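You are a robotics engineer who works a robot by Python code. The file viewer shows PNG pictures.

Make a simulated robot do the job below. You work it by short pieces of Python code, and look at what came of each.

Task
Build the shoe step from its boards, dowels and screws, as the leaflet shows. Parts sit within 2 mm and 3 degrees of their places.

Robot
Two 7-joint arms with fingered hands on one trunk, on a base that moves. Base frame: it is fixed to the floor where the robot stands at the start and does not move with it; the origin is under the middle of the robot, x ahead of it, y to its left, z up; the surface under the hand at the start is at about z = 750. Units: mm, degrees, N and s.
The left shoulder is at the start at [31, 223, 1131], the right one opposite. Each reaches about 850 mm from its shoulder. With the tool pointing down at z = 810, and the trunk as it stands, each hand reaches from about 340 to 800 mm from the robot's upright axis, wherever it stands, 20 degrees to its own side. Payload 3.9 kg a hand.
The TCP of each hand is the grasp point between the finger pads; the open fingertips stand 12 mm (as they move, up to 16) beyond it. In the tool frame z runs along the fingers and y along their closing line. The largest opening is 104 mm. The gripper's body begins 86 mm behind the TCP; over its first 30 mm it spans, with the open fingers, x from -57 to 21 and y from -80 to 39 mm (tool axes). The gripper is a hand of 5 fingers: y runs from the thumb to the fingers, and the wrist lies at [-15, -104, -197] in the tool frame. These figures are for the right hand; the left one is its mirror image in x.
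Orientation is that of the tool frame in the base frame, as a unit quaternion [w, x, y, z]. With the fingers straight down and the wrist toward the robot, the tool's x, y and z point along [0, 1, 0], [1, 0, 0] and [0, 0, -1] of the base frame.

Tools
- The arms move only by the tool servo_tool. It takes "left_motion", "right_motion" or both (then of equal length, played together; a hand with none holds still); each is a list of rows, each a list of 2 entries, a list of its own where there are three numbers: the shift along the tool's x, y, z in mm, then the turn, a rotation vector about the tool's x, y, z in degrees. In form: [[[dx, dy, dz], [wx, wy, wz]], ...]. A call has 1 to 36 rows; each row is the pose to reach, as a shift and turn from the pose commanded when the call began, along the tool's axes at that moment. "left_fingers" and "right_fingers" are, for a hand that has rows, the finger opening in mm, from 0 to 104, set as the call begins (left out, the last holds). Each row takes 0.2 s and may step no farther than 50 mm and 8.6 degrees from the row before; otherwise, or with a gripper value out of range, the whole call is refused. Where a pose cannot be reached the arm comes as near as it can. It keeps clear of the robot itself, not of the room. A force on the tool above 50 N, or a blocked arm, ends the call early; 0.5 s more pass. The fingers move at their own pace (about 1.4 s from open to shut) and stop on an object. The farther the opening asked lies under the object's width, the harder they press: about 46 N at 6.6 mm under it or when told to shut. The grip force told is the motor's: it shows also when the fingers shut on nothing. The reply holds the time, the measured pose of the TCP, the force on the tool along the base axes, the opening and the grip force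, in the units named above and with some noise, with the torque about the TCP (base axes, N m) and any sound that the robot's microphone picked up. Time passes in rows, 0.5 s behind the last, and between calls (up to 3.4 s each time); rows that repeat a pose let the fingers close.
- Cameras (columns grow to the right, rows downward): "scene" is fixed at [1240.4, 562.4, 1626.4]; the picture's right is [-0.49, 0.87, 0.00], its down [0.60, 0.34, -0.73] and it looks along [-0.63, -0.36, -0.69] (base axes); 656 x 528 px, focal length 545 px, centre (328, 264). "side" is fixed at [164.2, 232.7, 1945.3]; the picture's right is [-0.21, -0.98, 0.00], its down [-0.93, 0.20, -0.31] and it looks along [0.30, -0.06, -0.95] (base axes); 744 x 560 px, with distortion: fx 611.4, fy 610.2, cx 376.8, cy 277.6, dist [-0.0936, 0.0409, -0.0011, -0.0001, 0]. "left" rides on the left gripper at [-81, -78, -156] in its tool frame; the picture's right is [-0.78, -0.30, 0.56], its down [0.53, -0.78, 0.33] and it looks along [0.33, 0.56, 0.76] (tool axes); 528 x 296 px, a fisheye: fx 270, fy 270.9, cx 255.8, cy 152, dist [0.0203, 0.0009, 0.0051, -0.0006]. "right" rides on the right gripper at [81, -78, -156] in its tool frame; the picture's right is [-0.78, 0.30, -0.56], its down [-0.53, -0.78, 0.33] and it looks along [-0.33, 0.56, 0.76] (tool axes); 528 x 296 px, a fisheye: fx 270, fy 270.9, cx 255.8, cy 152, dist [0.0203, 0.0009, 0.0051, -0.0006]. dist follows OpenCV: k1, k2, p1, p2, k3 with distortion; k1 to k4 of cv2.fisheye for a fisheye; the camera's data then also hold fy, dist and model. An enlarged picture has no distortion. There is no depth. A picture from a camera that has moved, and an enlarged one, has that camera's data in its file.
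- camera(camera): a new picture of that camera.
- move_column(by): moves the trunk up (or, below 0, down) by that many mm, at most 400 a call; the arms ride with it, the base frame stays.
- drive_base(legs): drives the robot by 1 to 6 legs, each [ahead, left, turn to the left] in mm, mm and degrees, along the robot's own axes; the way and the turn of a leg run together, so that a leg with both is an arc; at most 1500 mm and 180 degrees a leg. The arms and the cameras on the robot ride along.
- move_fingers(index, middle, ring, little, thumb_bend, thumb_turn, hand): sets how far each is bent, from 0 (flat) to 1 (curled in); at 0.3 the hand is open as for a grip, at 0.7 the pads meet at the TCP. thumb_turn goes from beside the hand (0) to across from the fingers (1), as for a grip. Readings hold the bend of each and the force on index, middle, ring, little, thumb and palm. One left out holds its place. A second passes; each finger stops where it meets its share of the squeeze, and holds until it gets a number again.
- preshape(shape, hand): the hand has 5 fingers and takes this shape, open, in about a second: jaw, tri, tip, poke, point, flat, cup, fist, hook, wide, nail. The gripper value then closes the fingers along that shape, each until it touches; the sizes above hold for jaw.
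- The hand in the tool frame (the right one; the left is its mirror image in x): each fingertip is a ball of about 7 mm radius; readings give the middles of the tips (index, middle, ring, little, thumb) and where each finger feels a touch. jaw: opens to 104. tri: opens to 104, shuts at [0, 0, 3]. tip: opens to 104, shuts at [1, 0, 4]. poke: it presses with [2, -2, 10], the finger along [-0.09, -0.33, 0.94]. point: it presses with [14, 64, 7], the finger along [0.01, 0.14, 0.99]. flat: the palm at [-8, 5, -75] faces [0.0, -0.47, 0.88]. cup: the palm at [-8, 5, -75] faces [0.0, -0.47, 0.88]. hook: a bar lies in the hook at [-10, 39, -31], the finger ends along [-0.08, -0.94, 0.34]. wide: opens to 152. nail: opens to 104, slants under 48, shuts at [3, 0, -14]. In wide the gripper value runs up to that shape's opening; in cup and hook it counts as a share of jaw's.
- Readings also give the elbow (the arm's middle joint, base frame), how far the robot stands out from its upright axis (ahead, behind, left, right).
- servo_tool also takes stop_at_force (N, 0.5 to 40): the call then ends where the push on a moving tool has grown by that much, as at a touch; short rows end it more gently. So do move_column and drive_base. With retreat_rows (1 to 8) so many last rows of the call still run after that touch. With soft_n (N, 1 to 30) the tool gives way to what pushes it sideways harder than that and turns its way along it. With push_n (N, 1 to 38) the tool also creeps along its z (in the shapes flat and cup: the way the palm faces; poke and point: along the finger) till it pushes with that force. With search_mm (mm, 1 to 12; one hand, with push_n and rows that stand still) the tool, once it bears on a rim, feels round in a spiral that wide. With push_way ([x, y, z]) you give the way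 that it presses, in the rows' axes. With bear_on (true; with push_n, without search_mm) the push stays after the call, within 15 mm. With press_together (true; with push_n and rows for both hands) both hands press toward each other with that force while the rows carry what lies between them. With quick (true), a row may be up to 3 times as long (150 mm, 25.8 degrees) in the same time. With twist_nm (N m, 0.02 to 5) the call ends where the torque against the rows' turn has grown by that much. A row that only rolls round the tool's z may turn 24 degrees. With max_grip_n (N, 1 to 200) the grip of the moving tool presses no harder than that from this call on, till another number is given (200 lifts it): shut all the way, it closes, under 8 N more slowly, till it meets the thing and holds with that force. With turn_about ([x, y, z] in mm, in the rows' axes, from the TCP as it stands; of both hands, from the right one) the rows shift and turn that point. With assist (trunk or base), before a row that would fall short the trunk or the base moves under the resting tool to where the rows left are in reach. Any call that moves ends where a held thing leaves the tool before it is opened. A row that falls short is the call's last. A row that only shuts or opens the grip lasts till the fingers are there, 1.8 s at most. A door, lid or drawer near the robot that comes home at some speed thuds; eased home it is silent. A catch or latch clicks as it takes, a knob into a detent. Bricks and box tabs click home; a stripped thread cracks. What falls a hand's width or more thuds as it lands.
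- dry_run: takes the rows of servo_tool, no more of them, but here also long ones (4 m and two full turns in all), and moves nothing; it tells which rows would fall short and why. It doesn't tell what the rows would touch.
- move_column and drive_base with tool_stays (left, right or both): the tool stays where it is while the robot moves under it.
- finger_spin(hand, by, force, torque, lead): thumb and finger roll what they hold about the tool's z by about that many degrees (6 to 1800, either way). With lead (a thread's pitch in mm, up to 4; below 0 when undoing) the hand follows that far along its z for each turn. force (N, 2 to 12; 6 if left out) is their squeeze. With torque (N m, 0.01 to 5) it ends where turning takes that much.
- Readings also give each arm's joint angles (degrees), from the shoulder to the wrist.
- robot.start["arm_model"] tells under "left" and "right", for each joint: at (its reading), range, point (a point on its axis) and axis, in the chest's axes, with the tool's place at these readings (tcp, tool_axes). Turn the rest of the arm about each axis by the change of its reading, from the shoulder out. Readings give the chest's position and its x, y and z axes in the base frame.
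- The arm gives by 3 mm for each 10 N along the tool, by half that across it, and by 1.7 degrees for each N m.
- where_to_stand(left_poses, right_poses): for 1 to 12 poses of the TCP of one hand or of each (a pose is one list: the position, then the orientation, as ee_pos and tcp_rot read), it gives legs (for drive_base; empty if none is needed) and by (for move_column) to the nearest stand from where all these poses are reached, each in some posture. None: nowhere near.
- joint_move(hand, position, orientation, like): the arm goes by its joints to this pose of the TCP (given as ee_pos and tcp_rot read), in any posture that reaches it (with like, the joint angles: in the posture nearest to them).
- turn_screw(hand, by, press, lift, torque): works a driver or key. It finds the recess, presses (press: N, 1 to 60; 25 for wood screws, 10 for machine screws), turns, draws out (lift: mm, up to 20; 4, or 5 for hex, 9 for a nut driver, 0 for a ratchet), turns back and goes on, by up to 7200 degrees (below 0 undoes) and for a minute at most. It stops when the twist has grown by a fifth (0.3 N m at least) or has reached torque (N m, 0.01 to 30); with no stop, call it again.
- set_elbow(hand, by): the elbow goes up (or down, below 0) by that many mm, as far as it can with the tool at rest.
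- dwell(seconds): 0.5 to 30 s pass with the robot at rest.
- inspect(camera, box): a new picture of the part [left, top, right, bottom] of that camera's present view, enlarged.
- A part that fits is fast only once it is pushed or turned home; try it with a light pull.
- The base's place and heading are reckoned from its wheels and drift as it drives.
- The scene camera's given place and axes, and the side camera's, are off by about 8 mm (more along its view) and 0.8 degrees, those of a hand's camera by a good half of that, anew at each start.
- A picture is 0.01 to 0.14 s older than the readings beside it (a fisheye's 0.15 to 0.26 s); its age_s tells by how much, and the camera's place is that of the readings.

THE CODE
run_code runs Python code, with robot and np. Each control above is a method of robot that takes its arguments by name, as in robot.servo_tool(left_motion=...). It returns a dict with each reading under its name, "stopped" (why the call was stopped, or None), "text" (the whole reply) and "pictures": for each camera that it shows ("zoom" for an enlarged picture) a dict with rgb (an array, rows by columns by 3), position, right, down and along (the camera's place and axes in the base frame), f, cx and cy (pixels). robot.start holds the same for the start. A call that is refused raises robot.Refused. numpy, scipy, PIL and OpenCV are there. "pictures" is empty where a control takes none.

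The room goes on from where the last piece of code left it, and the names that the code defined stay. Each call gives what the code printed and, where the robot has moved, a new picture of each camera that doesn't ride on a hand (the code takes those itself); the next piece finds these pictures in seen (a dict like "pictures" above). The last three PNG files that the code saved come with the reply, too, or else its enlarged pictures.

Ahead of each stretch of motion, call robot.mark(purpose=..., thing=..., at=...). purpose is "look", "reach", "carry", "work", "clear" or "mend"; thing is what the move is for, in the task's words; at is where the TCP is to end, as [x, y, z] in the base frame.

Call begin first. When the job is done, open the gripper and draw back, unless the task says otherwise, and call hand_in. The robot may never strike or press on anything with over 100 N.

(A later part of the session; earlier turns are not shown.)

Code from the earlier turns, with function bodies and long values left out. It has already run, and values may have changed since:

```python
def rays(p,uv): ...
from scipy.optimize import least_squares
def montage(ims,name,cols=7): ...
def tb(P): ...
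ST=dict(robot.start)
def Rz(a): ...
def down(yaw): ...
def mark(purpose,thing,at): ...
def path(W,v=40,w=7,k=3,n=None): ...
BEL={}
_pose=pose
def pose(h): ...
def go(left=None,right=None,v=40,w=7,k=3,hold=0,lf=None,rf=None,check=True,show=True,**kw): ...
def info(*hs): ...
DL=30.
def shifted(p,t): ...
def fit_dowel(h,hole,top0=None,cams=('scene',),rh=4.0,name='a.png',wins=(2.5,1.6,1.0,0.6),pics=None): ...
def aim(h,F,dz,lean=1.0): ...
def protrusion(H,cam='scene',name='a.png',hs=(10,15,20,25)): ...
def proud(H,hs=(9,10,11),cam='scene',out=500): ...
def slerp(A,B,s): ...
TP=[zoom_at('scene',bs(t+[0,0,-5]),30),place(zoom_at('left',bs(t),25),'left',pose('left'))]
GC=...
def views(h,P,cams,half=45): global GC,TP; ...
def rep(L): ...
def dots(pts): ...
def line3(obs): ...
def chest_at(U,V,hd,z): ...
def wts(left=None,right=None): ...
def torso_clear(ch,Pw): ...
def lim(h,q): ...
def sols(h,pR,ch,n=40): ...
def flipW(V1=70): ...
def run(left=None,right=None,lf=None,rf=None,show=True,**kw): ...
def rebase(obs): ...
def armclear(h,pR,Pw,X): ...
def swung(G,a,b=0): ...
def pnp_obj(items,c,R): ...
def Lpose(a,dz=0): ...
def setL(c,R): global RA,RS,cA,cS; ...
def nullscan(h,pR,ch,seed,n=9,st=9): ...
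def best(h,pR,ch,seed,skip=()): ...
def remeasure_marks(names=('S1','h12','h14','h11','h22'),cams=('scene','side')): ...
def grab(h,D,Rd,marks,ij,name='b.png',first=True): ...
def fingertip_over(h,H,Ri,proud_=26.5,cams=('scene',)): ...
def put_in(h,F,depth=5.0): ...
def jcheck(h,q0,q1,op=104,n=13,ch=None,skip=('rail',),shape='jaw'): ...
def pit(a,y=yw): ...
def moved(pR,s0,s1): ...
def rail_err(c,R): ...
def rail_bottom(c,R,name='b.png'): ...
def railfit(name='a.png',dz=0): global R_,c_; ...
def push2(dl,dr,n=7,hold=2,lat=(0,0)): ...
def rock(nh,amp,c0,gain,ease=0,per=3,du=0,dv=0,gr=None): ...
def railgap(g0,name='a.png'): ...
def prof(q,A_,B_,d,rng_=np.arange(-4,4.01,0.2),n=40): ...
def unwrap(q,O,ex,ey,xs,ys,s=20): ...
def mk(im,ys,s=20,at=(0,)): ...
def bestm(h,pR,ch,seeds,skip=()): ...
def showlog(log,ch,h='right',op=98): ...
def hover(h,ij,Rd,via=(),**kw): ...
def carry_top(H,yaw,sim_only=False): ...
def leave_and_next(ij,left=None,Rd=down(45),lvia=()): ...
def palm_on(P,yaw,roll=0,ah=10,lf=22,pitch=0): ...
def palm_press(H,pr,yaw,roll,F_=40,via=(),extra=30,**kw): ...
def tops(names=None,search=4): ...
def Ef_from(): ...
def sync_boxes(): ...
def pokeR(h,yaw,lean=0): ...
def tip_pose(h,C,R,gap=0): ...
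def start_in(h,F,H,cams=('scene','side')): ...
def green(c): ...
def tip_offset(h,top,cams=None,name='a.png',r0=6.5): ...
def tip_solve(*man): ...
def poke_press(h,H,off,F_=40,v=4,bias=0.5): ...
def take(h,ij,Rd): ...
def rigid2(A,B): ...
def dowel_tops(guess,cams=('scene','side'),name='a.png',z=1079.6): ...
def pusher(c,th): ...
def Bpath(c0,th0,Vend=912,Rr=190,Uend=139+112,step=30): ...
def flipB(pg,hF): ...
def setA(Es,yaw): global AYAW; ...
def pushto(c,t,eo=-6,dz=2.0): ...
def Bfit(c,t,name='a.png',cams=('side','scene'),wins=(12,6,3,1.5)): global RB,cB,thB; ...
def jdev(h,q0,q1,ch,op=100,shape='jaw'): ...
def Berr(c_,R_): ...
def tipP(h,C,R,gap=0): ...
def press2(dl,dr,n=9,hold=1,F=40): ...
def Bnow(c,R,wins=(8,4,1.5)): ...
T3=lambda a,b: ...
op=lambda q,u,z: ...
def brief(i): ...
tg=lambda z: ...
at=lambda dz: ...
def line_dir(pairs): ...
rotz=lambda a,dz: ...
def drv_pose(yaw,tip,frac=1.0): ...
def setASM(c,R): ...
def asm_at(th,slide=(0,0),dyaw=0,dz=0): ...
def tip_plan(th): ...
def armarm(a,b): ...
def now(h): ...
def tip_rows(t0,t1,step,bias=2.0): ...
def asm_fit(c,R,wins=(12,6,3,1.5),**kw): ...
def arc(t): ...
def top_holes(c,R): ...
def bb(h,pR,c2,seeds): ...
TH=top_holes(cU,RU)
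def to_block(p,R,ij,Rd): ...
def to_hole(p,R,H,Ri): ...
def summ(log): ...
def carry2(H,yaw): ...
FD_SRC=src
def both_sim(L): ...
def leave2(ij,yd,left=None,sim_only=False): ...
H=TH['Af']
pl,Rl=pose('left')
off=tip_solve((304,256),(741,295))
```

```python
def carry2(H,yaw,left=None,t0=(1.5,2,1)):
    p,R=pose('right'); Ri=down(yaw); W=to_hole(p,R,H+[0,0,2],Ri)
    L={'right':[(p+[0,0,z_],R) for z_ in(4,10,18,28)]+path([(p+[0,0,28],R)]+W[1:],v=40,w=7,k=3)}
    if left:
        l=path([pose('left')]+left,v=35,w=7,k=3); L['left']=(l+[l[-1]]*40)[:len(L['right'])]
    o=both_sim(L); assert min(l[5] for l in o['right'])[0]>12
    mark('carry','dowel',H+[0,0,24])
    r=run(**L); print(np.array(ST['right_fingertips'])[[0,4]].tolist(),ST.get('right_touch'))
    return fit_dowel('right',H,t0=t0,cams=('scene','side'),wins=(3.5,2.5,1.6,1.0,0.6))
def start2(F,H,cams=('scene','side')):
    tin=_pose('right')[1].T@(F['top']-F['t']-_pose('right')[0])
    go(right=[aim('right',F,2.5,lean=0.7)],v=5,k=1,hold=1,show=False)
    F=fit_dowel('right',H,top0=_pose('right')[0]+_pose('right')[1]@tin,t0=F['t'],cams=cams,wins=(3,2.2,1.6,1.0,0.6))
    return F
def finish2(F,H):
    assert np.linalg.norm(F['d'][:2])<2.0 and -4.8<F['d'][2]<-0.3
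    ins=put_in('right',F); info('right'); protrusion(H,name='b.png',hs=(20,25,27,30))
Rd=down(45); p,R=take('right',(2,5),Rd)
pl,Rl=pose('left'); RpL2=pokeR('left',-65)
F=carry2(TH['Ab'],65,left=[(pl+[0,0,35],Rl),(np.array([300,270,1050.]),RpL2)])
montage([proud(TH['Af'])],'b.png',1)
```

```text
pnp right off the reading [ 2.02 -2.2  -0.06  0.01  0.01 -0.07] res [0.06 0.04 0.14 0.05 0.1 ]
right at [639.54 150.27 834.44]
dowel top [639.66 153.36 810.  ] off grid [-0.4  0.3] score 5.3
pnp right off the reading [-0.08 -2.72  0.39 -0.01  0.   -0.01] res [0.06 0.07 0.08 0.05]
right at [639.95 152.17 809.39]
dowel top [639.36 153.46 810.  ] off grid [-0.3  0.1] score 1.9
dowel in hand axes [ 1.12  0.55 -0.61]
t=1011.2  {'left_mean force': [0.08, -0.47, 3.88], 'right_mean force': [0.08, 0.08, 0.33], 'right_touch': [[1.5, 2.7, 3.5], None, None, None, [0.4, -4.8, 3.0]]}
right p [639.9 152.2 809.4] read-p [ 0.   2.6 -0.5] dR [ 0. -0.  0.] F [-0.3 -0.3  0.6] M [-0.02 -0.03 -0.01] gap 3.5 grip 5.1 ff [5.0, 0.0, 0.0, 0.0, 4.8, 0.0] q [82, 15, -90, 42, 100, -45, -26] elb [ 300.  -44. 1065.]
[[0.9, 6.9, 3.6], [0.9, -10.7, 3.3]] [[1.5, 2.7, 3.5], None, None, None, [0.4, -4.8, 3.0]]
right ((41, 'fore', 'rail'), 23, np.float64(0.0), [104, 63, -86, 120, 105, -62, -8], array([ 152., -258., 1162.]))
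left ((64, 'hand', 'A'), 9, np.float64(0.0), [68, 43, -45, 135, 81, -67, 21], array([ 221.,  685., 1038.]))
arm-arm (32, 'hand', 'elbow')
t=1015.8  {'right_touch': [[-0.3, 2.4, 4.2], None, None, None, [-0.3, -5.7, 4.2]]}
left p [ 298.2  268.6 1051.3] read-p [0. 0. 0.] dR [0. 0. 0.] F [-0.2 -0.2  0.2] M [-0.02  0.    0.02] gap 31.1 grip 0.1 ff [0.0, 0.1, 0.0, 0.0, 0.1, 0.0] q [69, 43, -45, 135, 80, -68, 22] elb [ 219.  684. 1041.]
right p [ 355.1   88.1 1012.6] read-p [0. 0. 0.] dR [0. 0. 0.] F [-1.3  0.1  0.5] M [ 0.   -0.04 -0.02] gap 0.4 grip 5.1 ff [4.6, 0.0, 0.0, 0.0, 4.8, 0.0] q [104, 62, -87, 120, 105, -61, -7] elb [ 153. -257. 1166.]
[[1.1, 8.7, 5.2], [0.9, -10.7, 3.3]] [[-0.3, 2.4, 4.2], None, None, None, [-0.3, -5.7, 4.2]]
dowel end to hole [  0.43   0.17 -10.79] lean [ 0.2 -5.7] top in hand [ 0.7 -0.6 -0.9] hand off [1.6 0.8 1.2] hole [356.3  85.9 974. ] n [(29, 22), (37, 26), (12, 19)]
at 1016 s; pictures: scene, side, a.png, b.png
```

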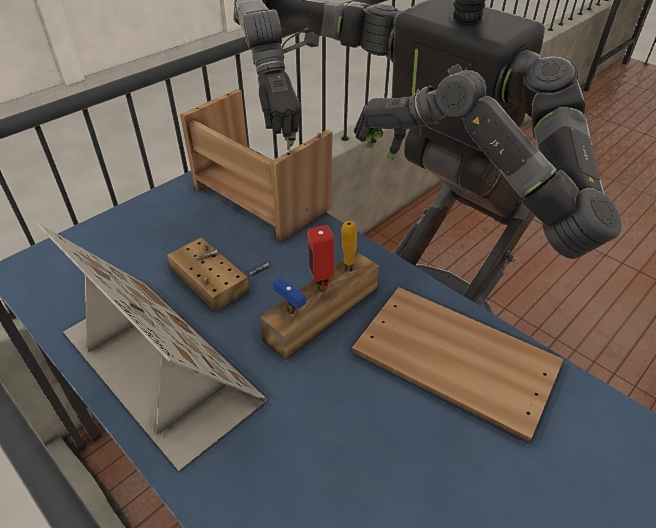

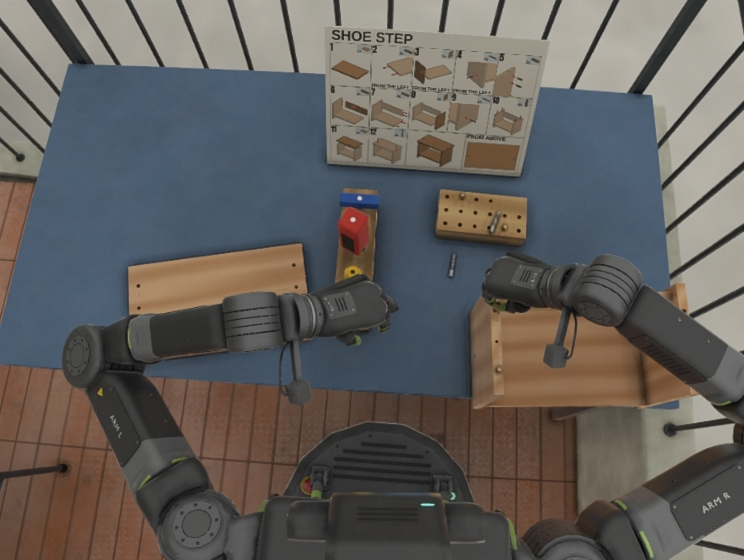

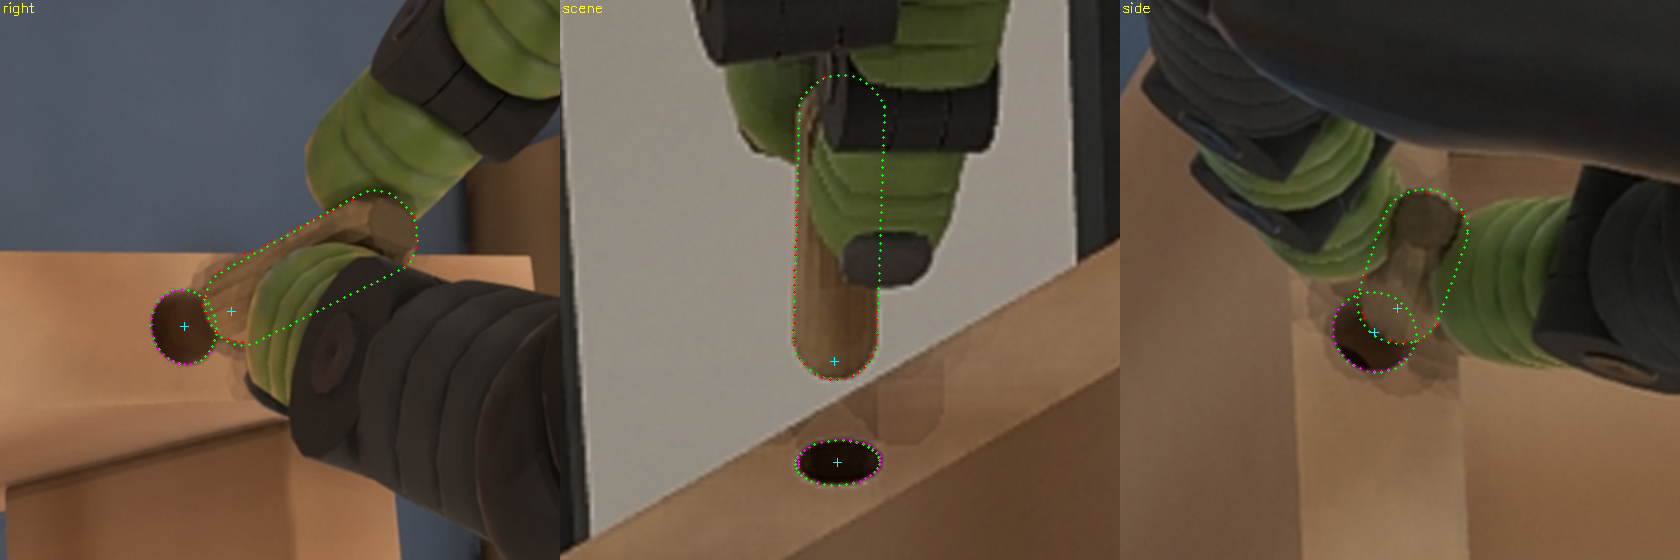

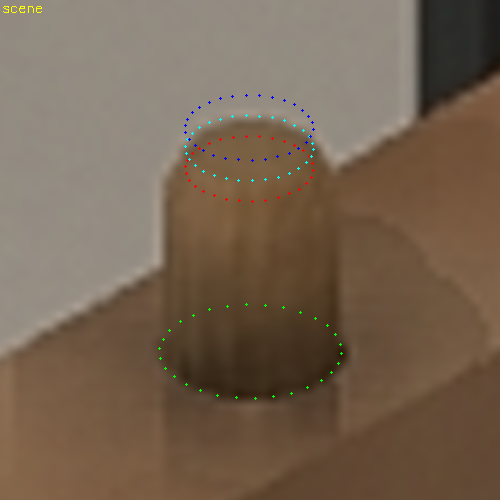

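```python
H=TH['Ab']; F=start2(F,H); finish2(F,H)
```

```text
dowel end to hole [-0.37  0.93 -1.98] lean [ 0.5 -2.8] top in hand [ 0.7 -0.  -1. ] hand off [ 2.  -0.3 -0.4] hole [356.   85.9 974. ] n [(34, 13), (34, 22), (13, 12)]
went in by 3.5 [[1.3, 7.3, 5.0], [0.9, -10.7, 3.3]] [[-0.1, 1.3, 4.4], None, None, None, [-0.3, -6.5, 3.8]] True
right p [353.8  87.  999.9] read-p [0. 0. 0.] dR [-0.  0. -0.] F [-0.9 -0.4  0.6] M [ 0.01 -0.02  0.  ] gap 0.3 grip 5.0 ff [4.5, 0.0, 0.1, 0.0, 5.5, 0.0] q [100, 65, -86, 121, 106, -57, -11] elb [ 140. -266. 1150.]
at 1018 s; pictures: scene, side, a.png, b.png
```

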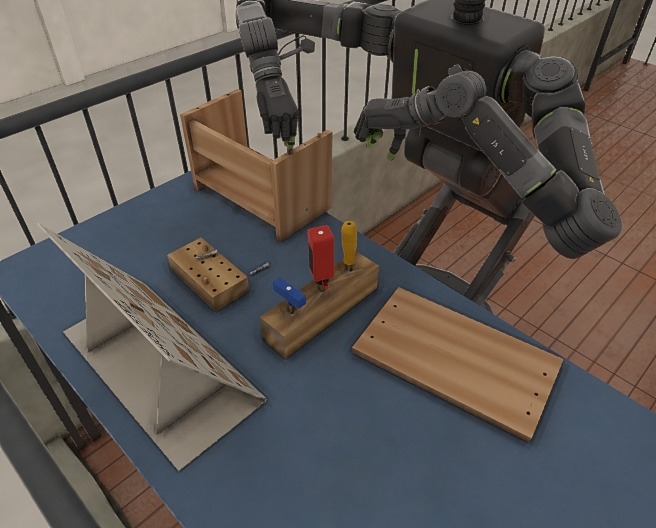

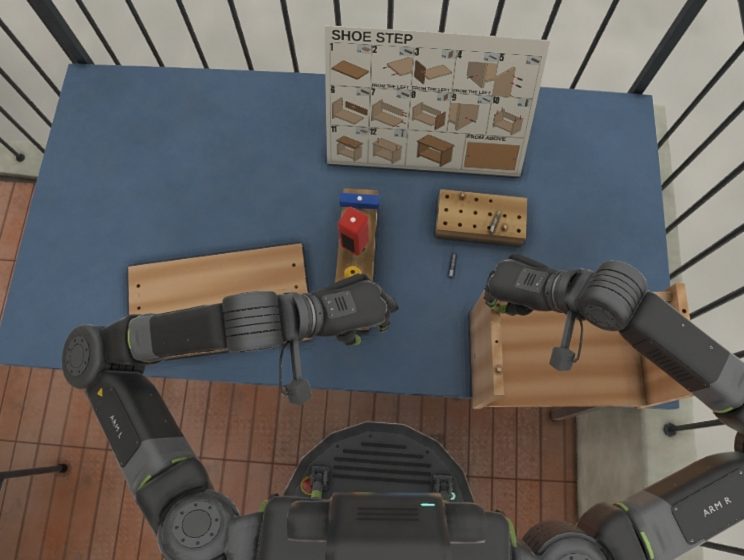

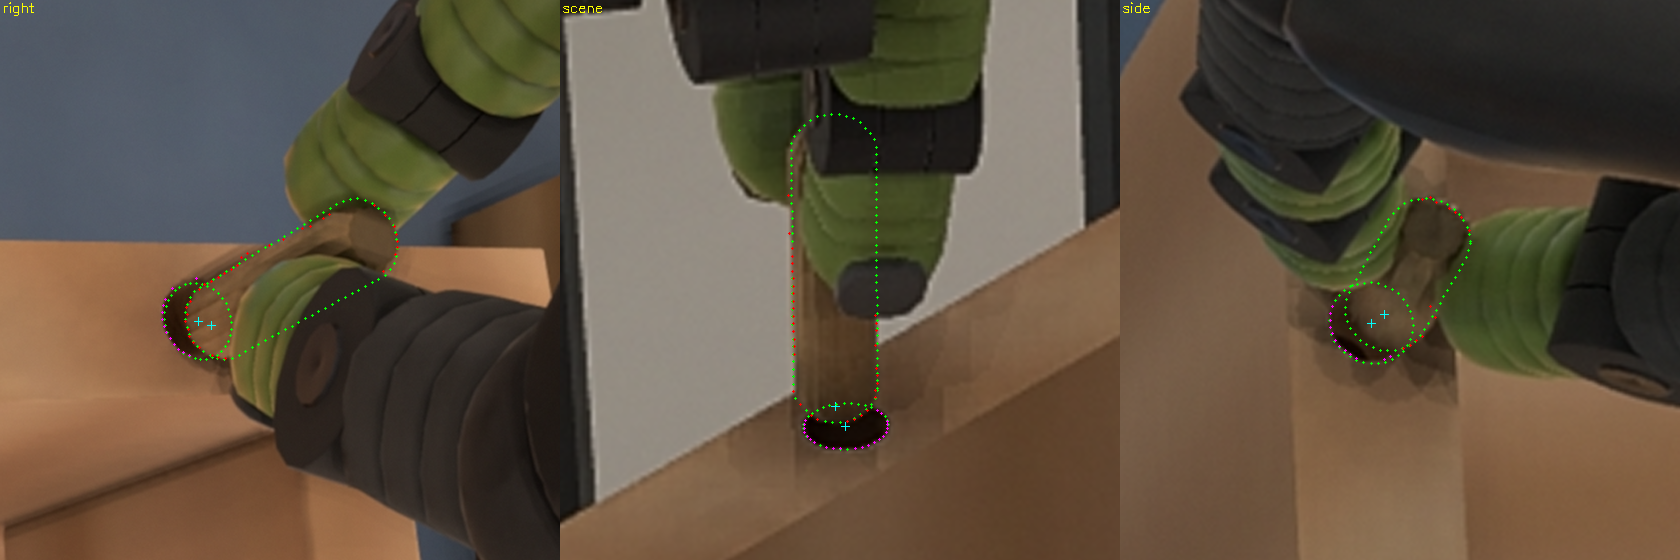

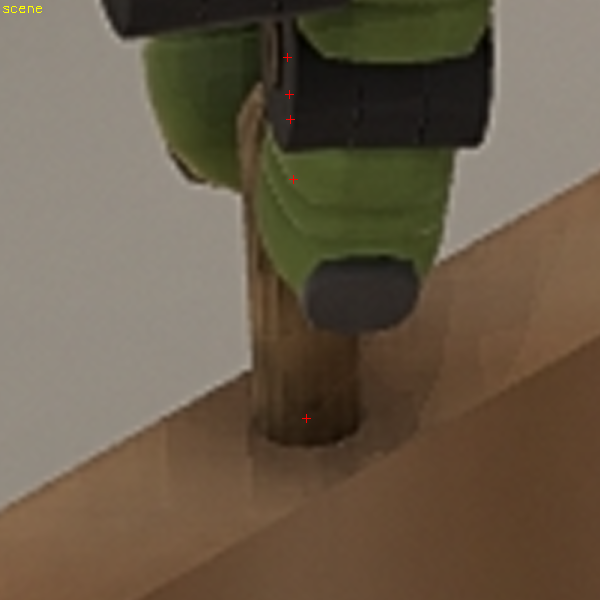

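```python
H=TH['Ab']; tp=tip_pose('left',H+[0,0,27],RpL2,5)
Lw=[(tp[0]+[-15,70,30],RpL2),(tp[0]+[0,5,18],RpL2),tp]
leave2((2,4),45,Lw,sim_only=True)
```

```text
right ((54, 'fore', 'rail'), 22, np.float64(0.0), [84, 20, -89, 44, 102, -47, -28], array([ 297.,  -68., 1078.]))
left ((79, 'hand', 'A'), 9, np.float64(0.0), [73, 12, -62, 109, 58, -64, 26], array([ 296.,  517., 1028.]))
arm-arm (54, 'hand', 'fore')
at 1018 s; pictures: none, as the robot has not moved
```

```python
Dt=leave2((2,4),45,Lw)
BEL.pop('left',None); off=tip_offset('left',H+[0,0,26.5],name='a.png')
```

```text
right ((54, 'fore', 'rail'), 22, np.float64(0.0), [84, 20, -89, 44, 102, -47, -28], array([ 297.,  -68., 1078.]))
left ((79, 'hand', 'A'), 9, np.float64(0.0), [73, 12, -62, 109, 58, -64, 26], array([ 296.,  517., 1028.]))
arm-arm (54, 'hand', 'fore')
t=1023.8  
left p [ 358.5   85.9 1016.4] read-p [0. 0. 0.] dR [0. 0. 0.] F [-0.1 -0.7  0.1] M [-0.04 -0.    0.01] gap 31.1 grip 0.0 ff [0.0, 0.1, 0.0, 0.0, 0.0, 0.0] q [73, 12, -62, 109, 58, -64, 26] elb [ 296.  520. 1027.]
right p [641.1 124.2 832.2] read-p [0. 0. 0.] dR [0. 0. 0.] F [-0.2 -0.8  1. ] M [-0.03  0.   -0.03] gap 19.2 grip 0.1 ff [0.0, 0.1, 0.0, 0.0, 0.0, 0.0] q [83, 19, -87, 43, 100, -48, -28] elb [ 297.  -62. 1074.]
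pnp right off the reading [ 1.09 -2.68 -0.49  0.04  0.01 -0.13] res [0.11 0.04 0.13 0.02 0.09 0.09 0.07 0.05]
right at [642.22 121.53 831.71]
dowel top [639.15 122.87 810.  ] off grid [ 0.3 -0.2] score 6.3
tip minus top [ 1.7   0.5  13.35] res [ 0.18  0.43 -0.35 -0.34]
at 1024 s; pictures: scene, side, c.png, b.png, a.png
```

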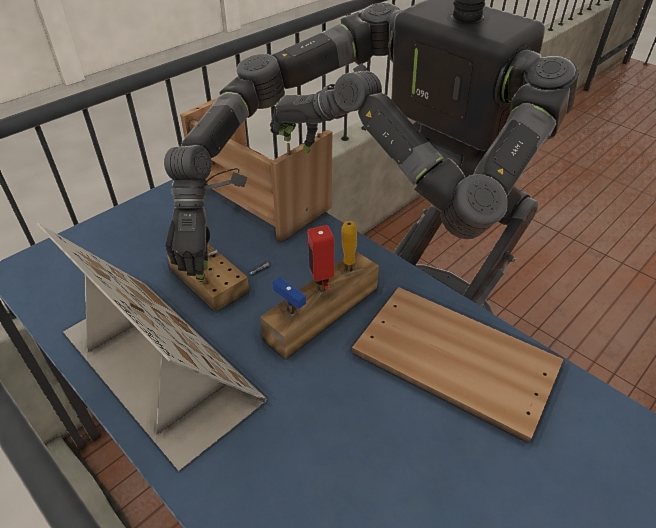

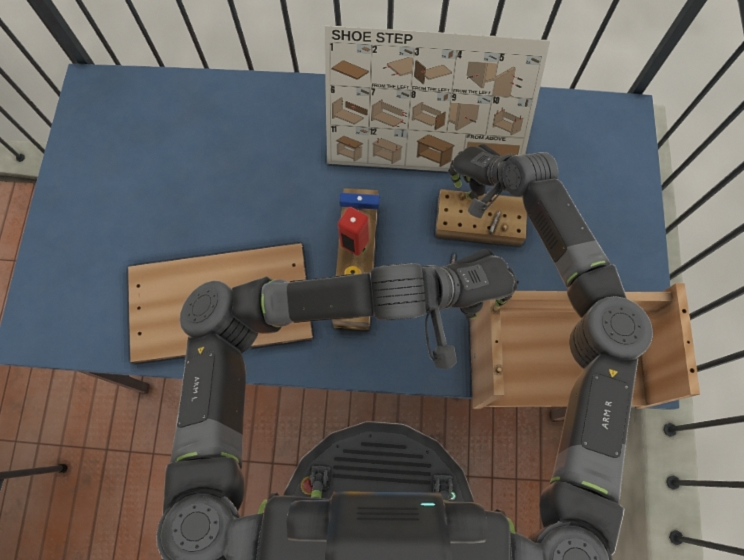

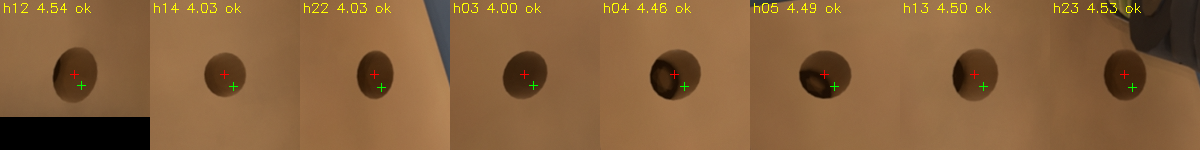

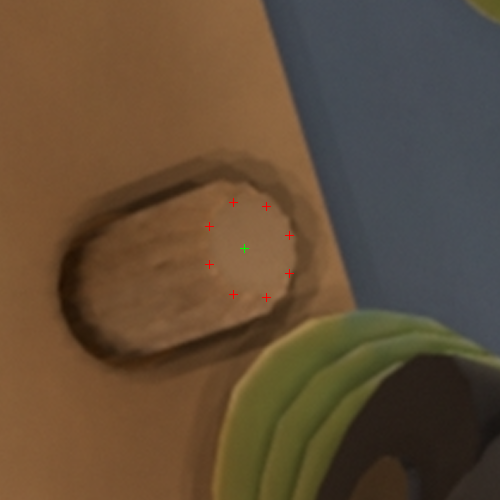

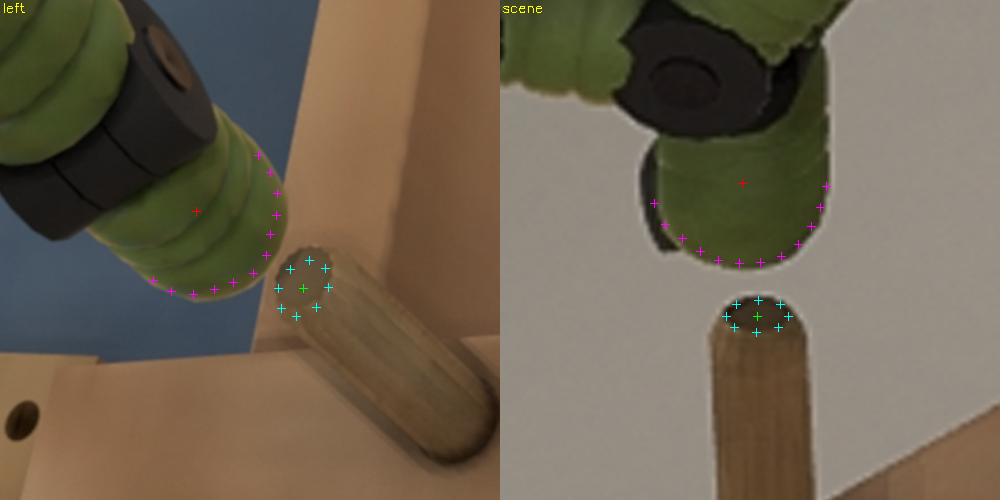

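```python
off=tip_solve((305,282),(758,315))
assert np.linalg.norm(off[:2])<2.2
poke_press('left',H,off,bias=0.7)
montage([proud(H)],'b.png',1)
```

```text
tip minus top [ 1.92  0.81 13.33] res [ 0.11  0.25 -0.21 -0.2 ]
t=1027.4 STOPPED: stopped in row 16 (left hand): the force on the tool changed by as much as was asked; the commanded pose now lies on the row's line, as far along as the tool got {'stopped in row 16 (left hand)': "the force on the tool changed by as much as was asked; the commanded pose now lies on the row's line, as far along as the tool got"}
left p [355.7  87.  992.2] read-p [0. 0. 0.] dR [0. 0. 0.] F [ 0.2 -0.   2.3] M [ 0.02 -0.05 -0.01] gap 31.1 grip 1.7 ff [2.9, 0.0, 0.0, 0.1, 0.0, 0.0] q [68, 13, -63, 111, 54, -60, 25] elb [ 284.  524. 1002.]
above seated -2.2 [-1.9, -1.6, 3.3] [[-1.9, -2.8, 8.3], None, None, None, None]
at 1027 s; pictures: scene, side, a.png, b.png
```

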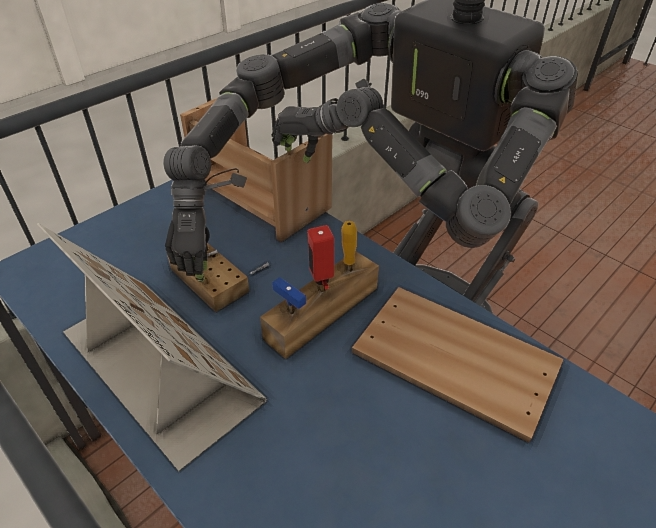

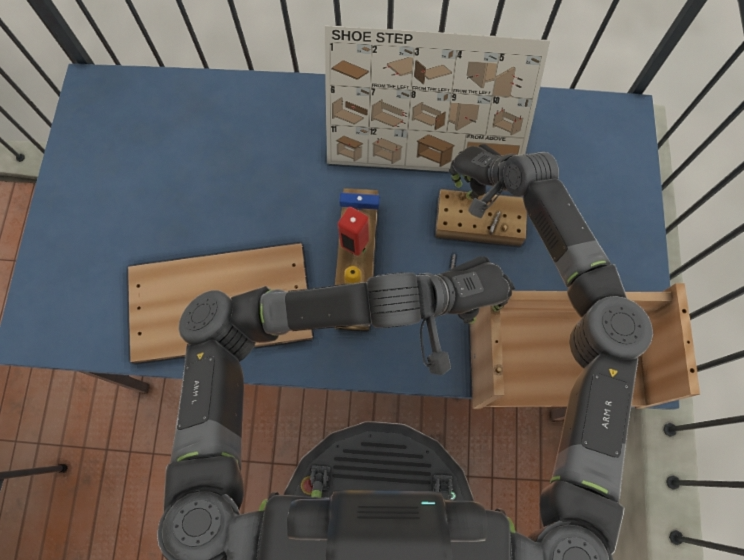

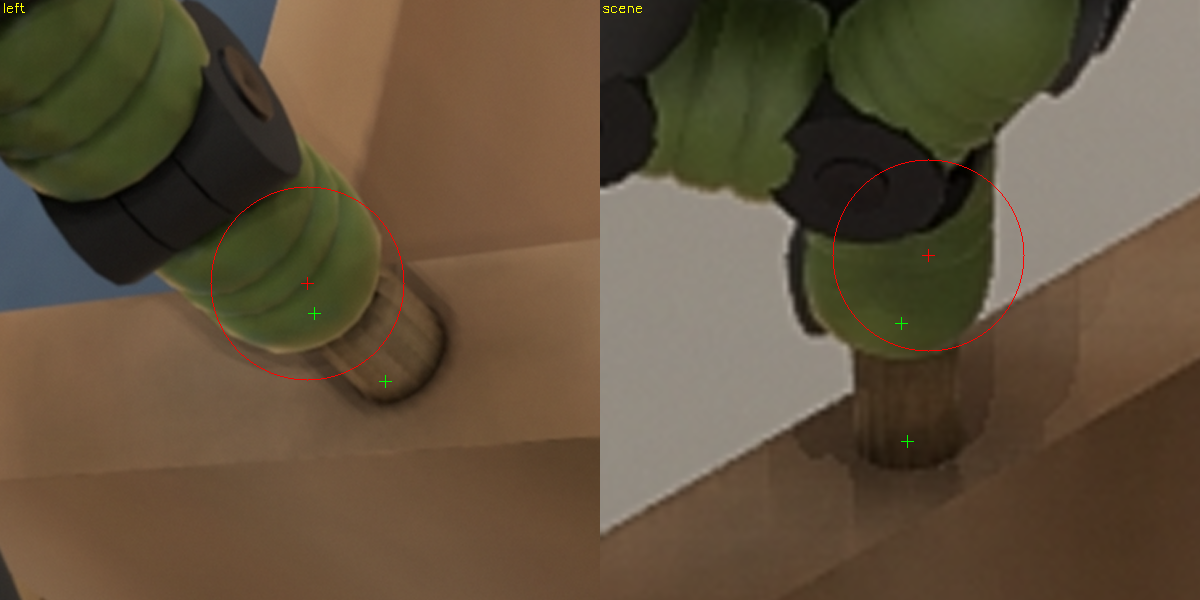

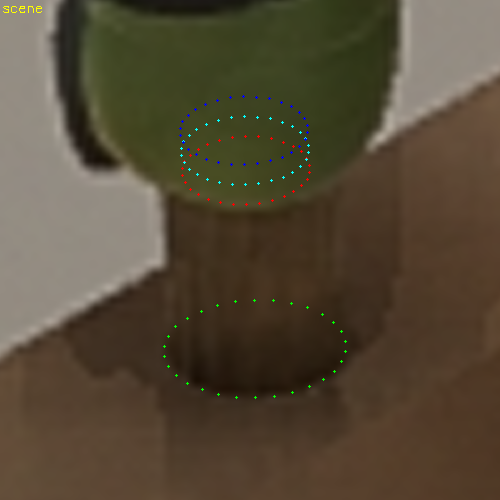

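```python
def pushT(c,th,gap=0,z=763.5):
    R=down(th-90); a=R@np.array([-6,59,0.]); b=R@np.array([0,-60,0.]); d=np.degrees(np.arctan2((b-a)[1],(b-a)[0])); R=Rz(th+90-d)@R
    m=R@np.array([-3,-0.5,0]); n=Rz(th)@np.array([1,0,0.]); return np.r_[np.array(c)[:2]+(107+gap)*n[:2]-m[:2],z],R
cT=np.array([395.1,602.8,758.]); PS=pushT(cT,11.8,12); print(PS[0].round(1),np.degrees(np.arctan2(PS[1][1,1],PS[1][0,1])))
Rd=down(45); p,R=take('right',(2,4),Rd)
pl,Rl=pose('left')
F=carry2(TH['Bf'],45,left=[(pl+[0,0,35],Rl),(np.array([350,250,1075.]),slerp(Rl,PS[1],0.3)),(np.array([420,480,1050.]),slerp(Rl,PS[1],0.8)),(PS[0]+[-10,0,170],PS[1])])
montage([proud(TH['Ab'])],'b.png',1)
```

```text
[514.6 627.4 763.5] -75.31358145613541
pnp right off the reading [ 2.05 -1.   -0.41  0.04  0.01 -0.14] res [0.09 0.03 0.13 0.03 0.06 0.11 0.06]
right at [642.44 120.79 831.09]
dowel top [639.25 122.87 810.  ] off grid [ 0.4 -0.2] score 6.9
pnp right off the reading [-1.21 -1.64  0.18 -0.01  0.01 -0.  ] res [0.06 0.05 0.02 0.02 0.04 0.06]
right at [639.05 123.35 810.08]
dowel top [639.35 122.67 810.  ] off grid [ 0.1 -0.2] score 2.5
dowel in hand axes [-0.52 -0.29  0.08]
pnp right off the reading [ 0.71 -1.48  0.83  0.02  0.02 -0.19] res [0.02 0.18 0.02 0.05 0.14 0.05]
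right at [640.15 122.43 810.33]
dowel top [639.15 123.27 810.  ] off grid [-0.2  0.6] score 5.7
dowel in hand axes [ 1.32 -0.21  0.33]
t=1031.0  {'left_mean force': [0.2, -0.24, 3.56], 'right_mean force': [-0.32, -0.04, 0.16], 'right_touch': [[0.6, 3.5, 3.8], None, None, None, [1.2, -3.7, 4.4]]}
right p [640.2 122.4 810.3] read-p [-0.8  1.4 -1. ] dR [0.1 0.1 0. ] F [0.1 0.8 0.3] M [-0.04 -0.    0.01] gap 1.1 grip 4.7 ff [5.2, 0.0, 0.1, 0.1, 5.1, 0.0] q [80, 18, -86, 42, 99, -46, -30] elb [ 294.  -65. 1061.]
[[1.2, 7.9, 5.7], [-0.2, -9.6, 2.8]] [[0.6, 3.5, 3.8], None, None, None, [1.2, -3.7, 4.4]]
right ((39, 'fore', 'rail'), 34, np.float64(0.0), [102, 105, -82, 104, 118, -80, -45], array([ -80., -297., 1128.]))
left ((66, 'hand', 'A'), 21, np.float64(0.0), [71, 50, -44, 60, 98, -94, -70], array([ 198.,  713., 1061.]))
arm-arm (55, 'hand', 'fore')
t=1036.8  {'right_touch': [[0.9, 2.2, 4.3], None, None, None, [0.8, -3.7, 4.5]]}
left p [506.6 625.9 936. ] read-p [0. 0. 0.] dR [0. 0. 0.] F [-0.2 -0.6  1. ] M [-0.02 -0.01 -0.05] gap 31.1 grip 0.0 ff [0.0, 0.0, 0.1, 0.1, 0.0, 0.0] q [71, 50, -43, 60, 97, -94, -69] elb [ 198.  711. 1060.]
right p [ 274.5 -238.2 1015. ] read-p [0. 0. 0.] dR [0. 0. 0.] F [ 0.1  0.4 -0.4] M [ 0.01 -0.02  0.  ] gap 0.4 grip 5.0 ff [5.1, 0.1, 0.1, 0.1, 5.2, 0.0] q [101, 105, -81, 104, 118, -79, -45] elb [ -80. -301. 1133.]
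[[1.2, 7.9, 5.7], [-0.2, -9.6, 2.8]] [[0.9, 2.2, 4.3], None, None, None, [0.8, -3.7, 4.5]]
dowel end to hole [ -1.14  -4.82 -15.63] lean [-4.1 -1.7] top in hand [-5.4  9.9 10.4] hand off [-8.6  2.2 14.9] hole [ 273.4 -238.5  974. ] n [(14, 22), (32, 23), (27, 24)]
at 1037 s; pictures: scene, side, a.png, b.png
```

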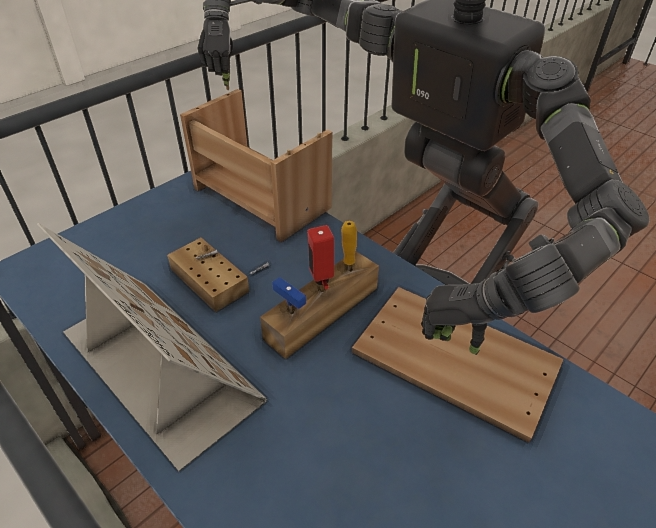

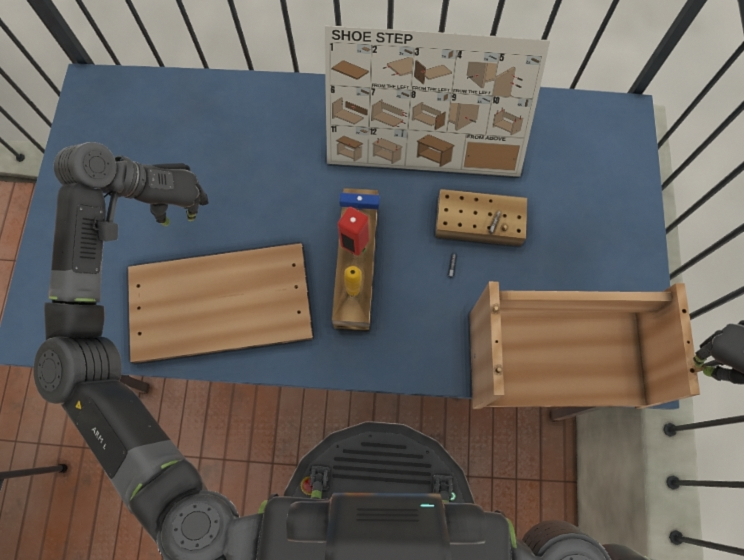

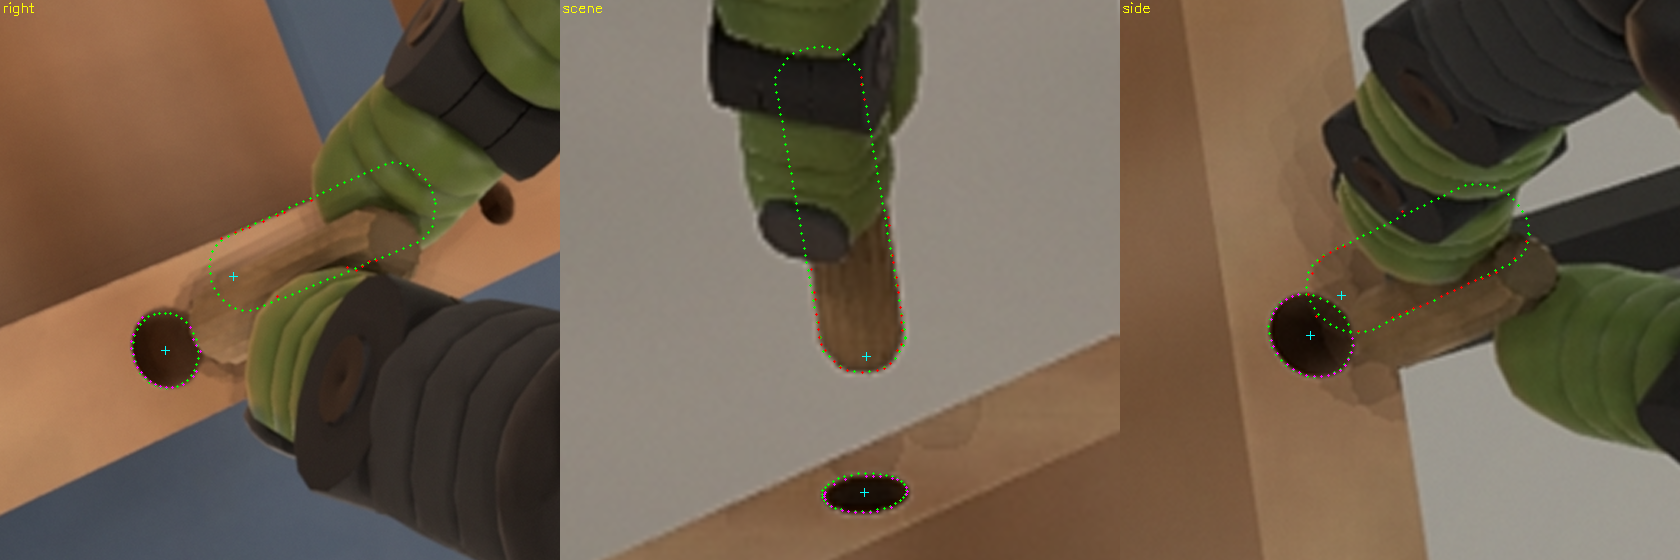

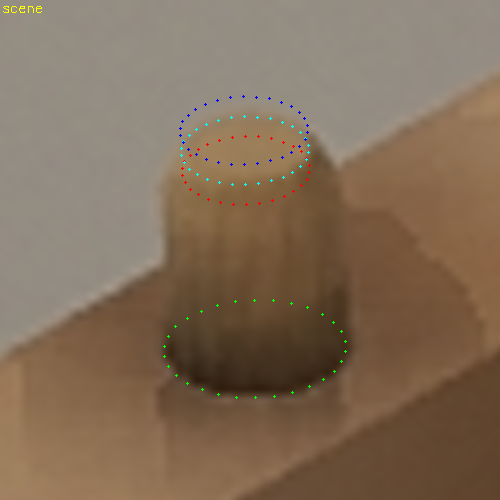

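```python
H=TH['Bf']; p,R=_pose('right')
views('right',(p+H)/2,('right','scene','side'),28); montage([g[0] for g in GC],'b.png',3)
for t0 in [(-3,-3,0),(-4,0,0),(0,-3,0)]:
    F=fit_dowel('right',H,t0=t0,cams=('scene','side'),wins=(2.5,1.6,1.0,0.6))
    if np.linalg.norm((R.T@(F['top']-F['t']-p))-[0.5,0,-1])<2.5: break
```

```text
dowel end to hole [  1.7   -0.88 -13.23] lean [-1.1  2.8] top in hand [ 1.4 -0.4 -1.1] hand off [-0.9 -1.7  1.1] hole [ 273.5 -238.6  974. ] n [(20, 3), (36, 21), (23, 27)]
at 1037 s; pictures: b.png, a.png
```

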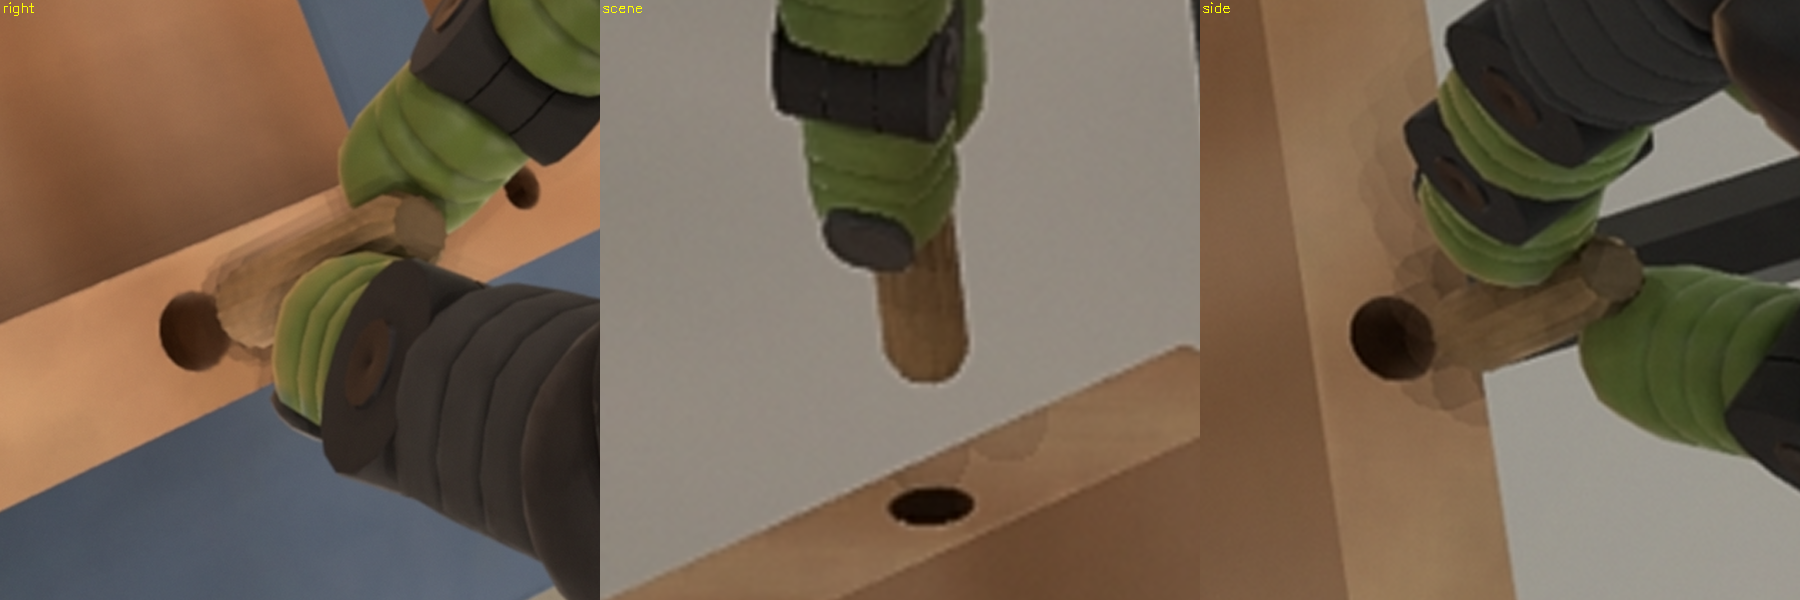

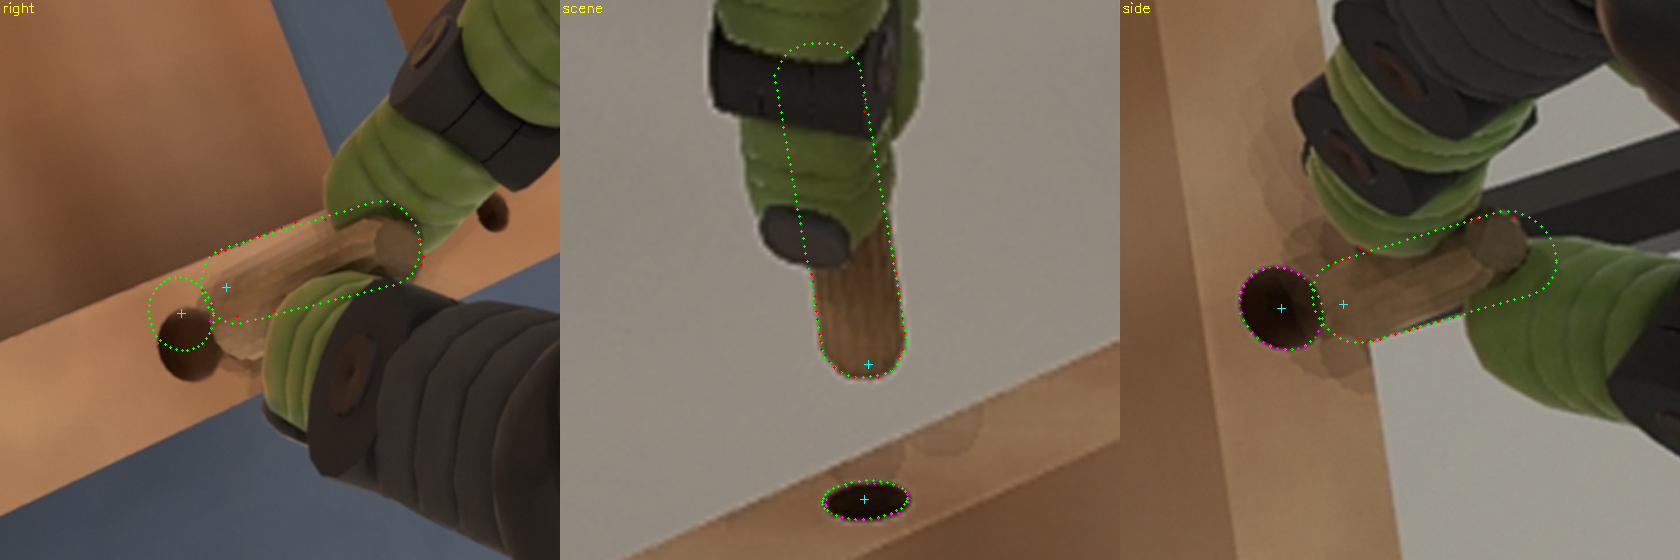

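```python
src=FD_SRC.replace("t0=None,","t0=None,ax0=None,").replace("ax=R[:,2].copy();","ax=R[:,2].copy() if ax0 is None else np.array(ax0,float);"); exec(src); FD_SRC2=src
def by_eye(H,hole_r,tops,bots):
    p,R=_pose('right')
    def f(x):
        t=x[:3]; T=x[3:6]; A=np.r_[x[6:8],-1]; A=A/np.linalg.norm(A); r=[]
        def add(i,u,P):
            q=shifted(TP[i],t); r.append(np.cross(P-tb(q['position']),tb(rays(q,GC[i][1](u))[0])))
        add(0,hole_r,H)
        for i,u in enumerate(tops):
            if u: add(i,u,T)
        for i,u in enumerate(bots):
            if u: add(i,u,T+A*DL)
        return np.r_[np.concatenate(r),t/20]
    s=least_squares(f,np.r_[0,0,0,p,0,0]); x=s.x; A=np.r_[x[6:8],-1]; A/=np.linalg.norm(A); print('t',x[:3].round(1),'end to hole',(H-x[3:6]-A*DL).round(1),'lean',np.degrees(A[:2]).round(1),'res',np.abs(s.fun).max().round(2)); return x[:3],x[3:6],A
t_,T_,A_=by_eye(H,(193,331),[(420,226),None,(410,268)],[(250,308),(326,368),None])
F=fit_dowel('right',H,t0=t_,top0=T_-t_,ax0=A_,cams=('scene','side'),wins=(1.2,1.0,0.6))
```

```text
t [-2.8 -0.5  3.5] end to hole [  1.1  -0.4 -13.4] lean [-1.3 -3.2] res 0.18
dowel end to hole [  1.59  -0.6  -13.19] lean [ 0. -0.] top in hand [1.1 1.7 0.9] hand off [-3.  -1.7  3.1] hole [ 273.5 -238.6  974. ] n [(29, 2), (34, 22), (31, 28)]
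at 1037 s; pictures: a.png
```

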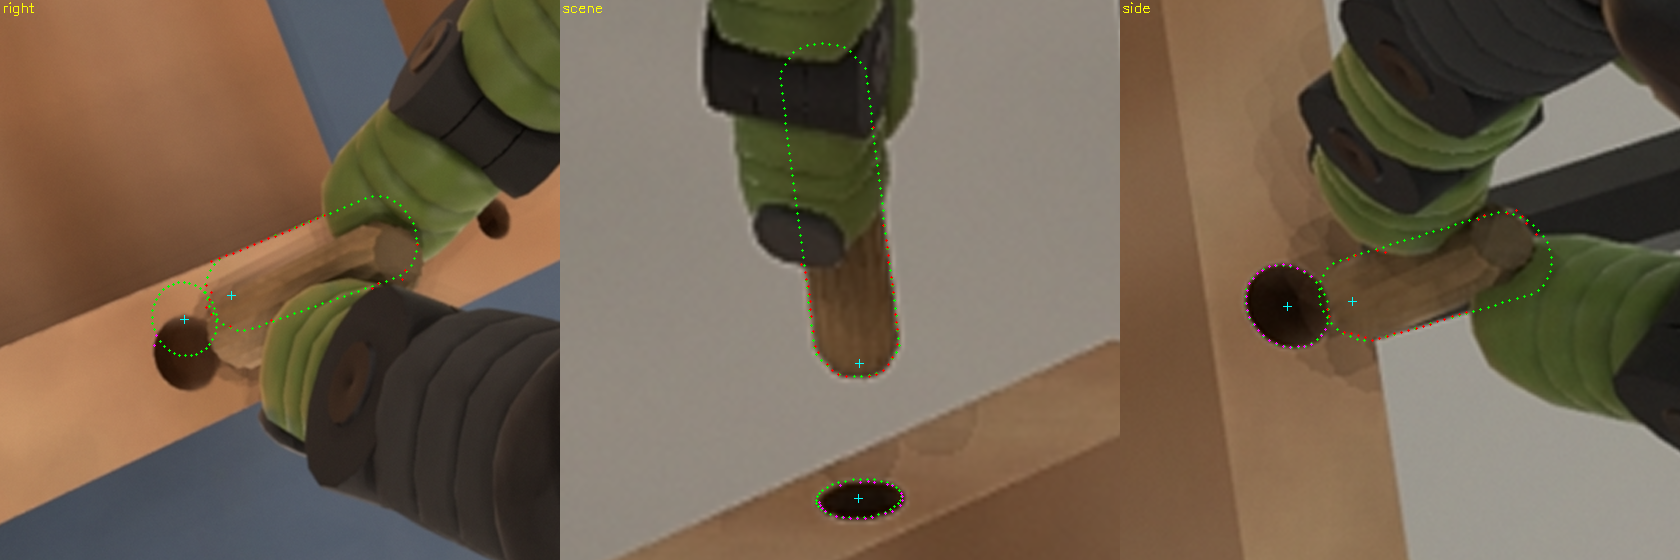

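```python
F=fit_dowel('right',H,t0=t_,top0=T_-t_,ax0=A_,pics=list(TP),wins=(1.2,1.0,0.6))
```

```text
dowel end to hole [  1.77  -0.32 -13.08] lean [-1.3 -3.3] top in hand [ 1.9  1.4 -0.3] hand off [-1.8 -0.8  1.8] hole [ 273.5 -238.7  974. ] n [(35, 23), (36, 19), (23, 29)]
at 1037 s; pictures: a.png
```

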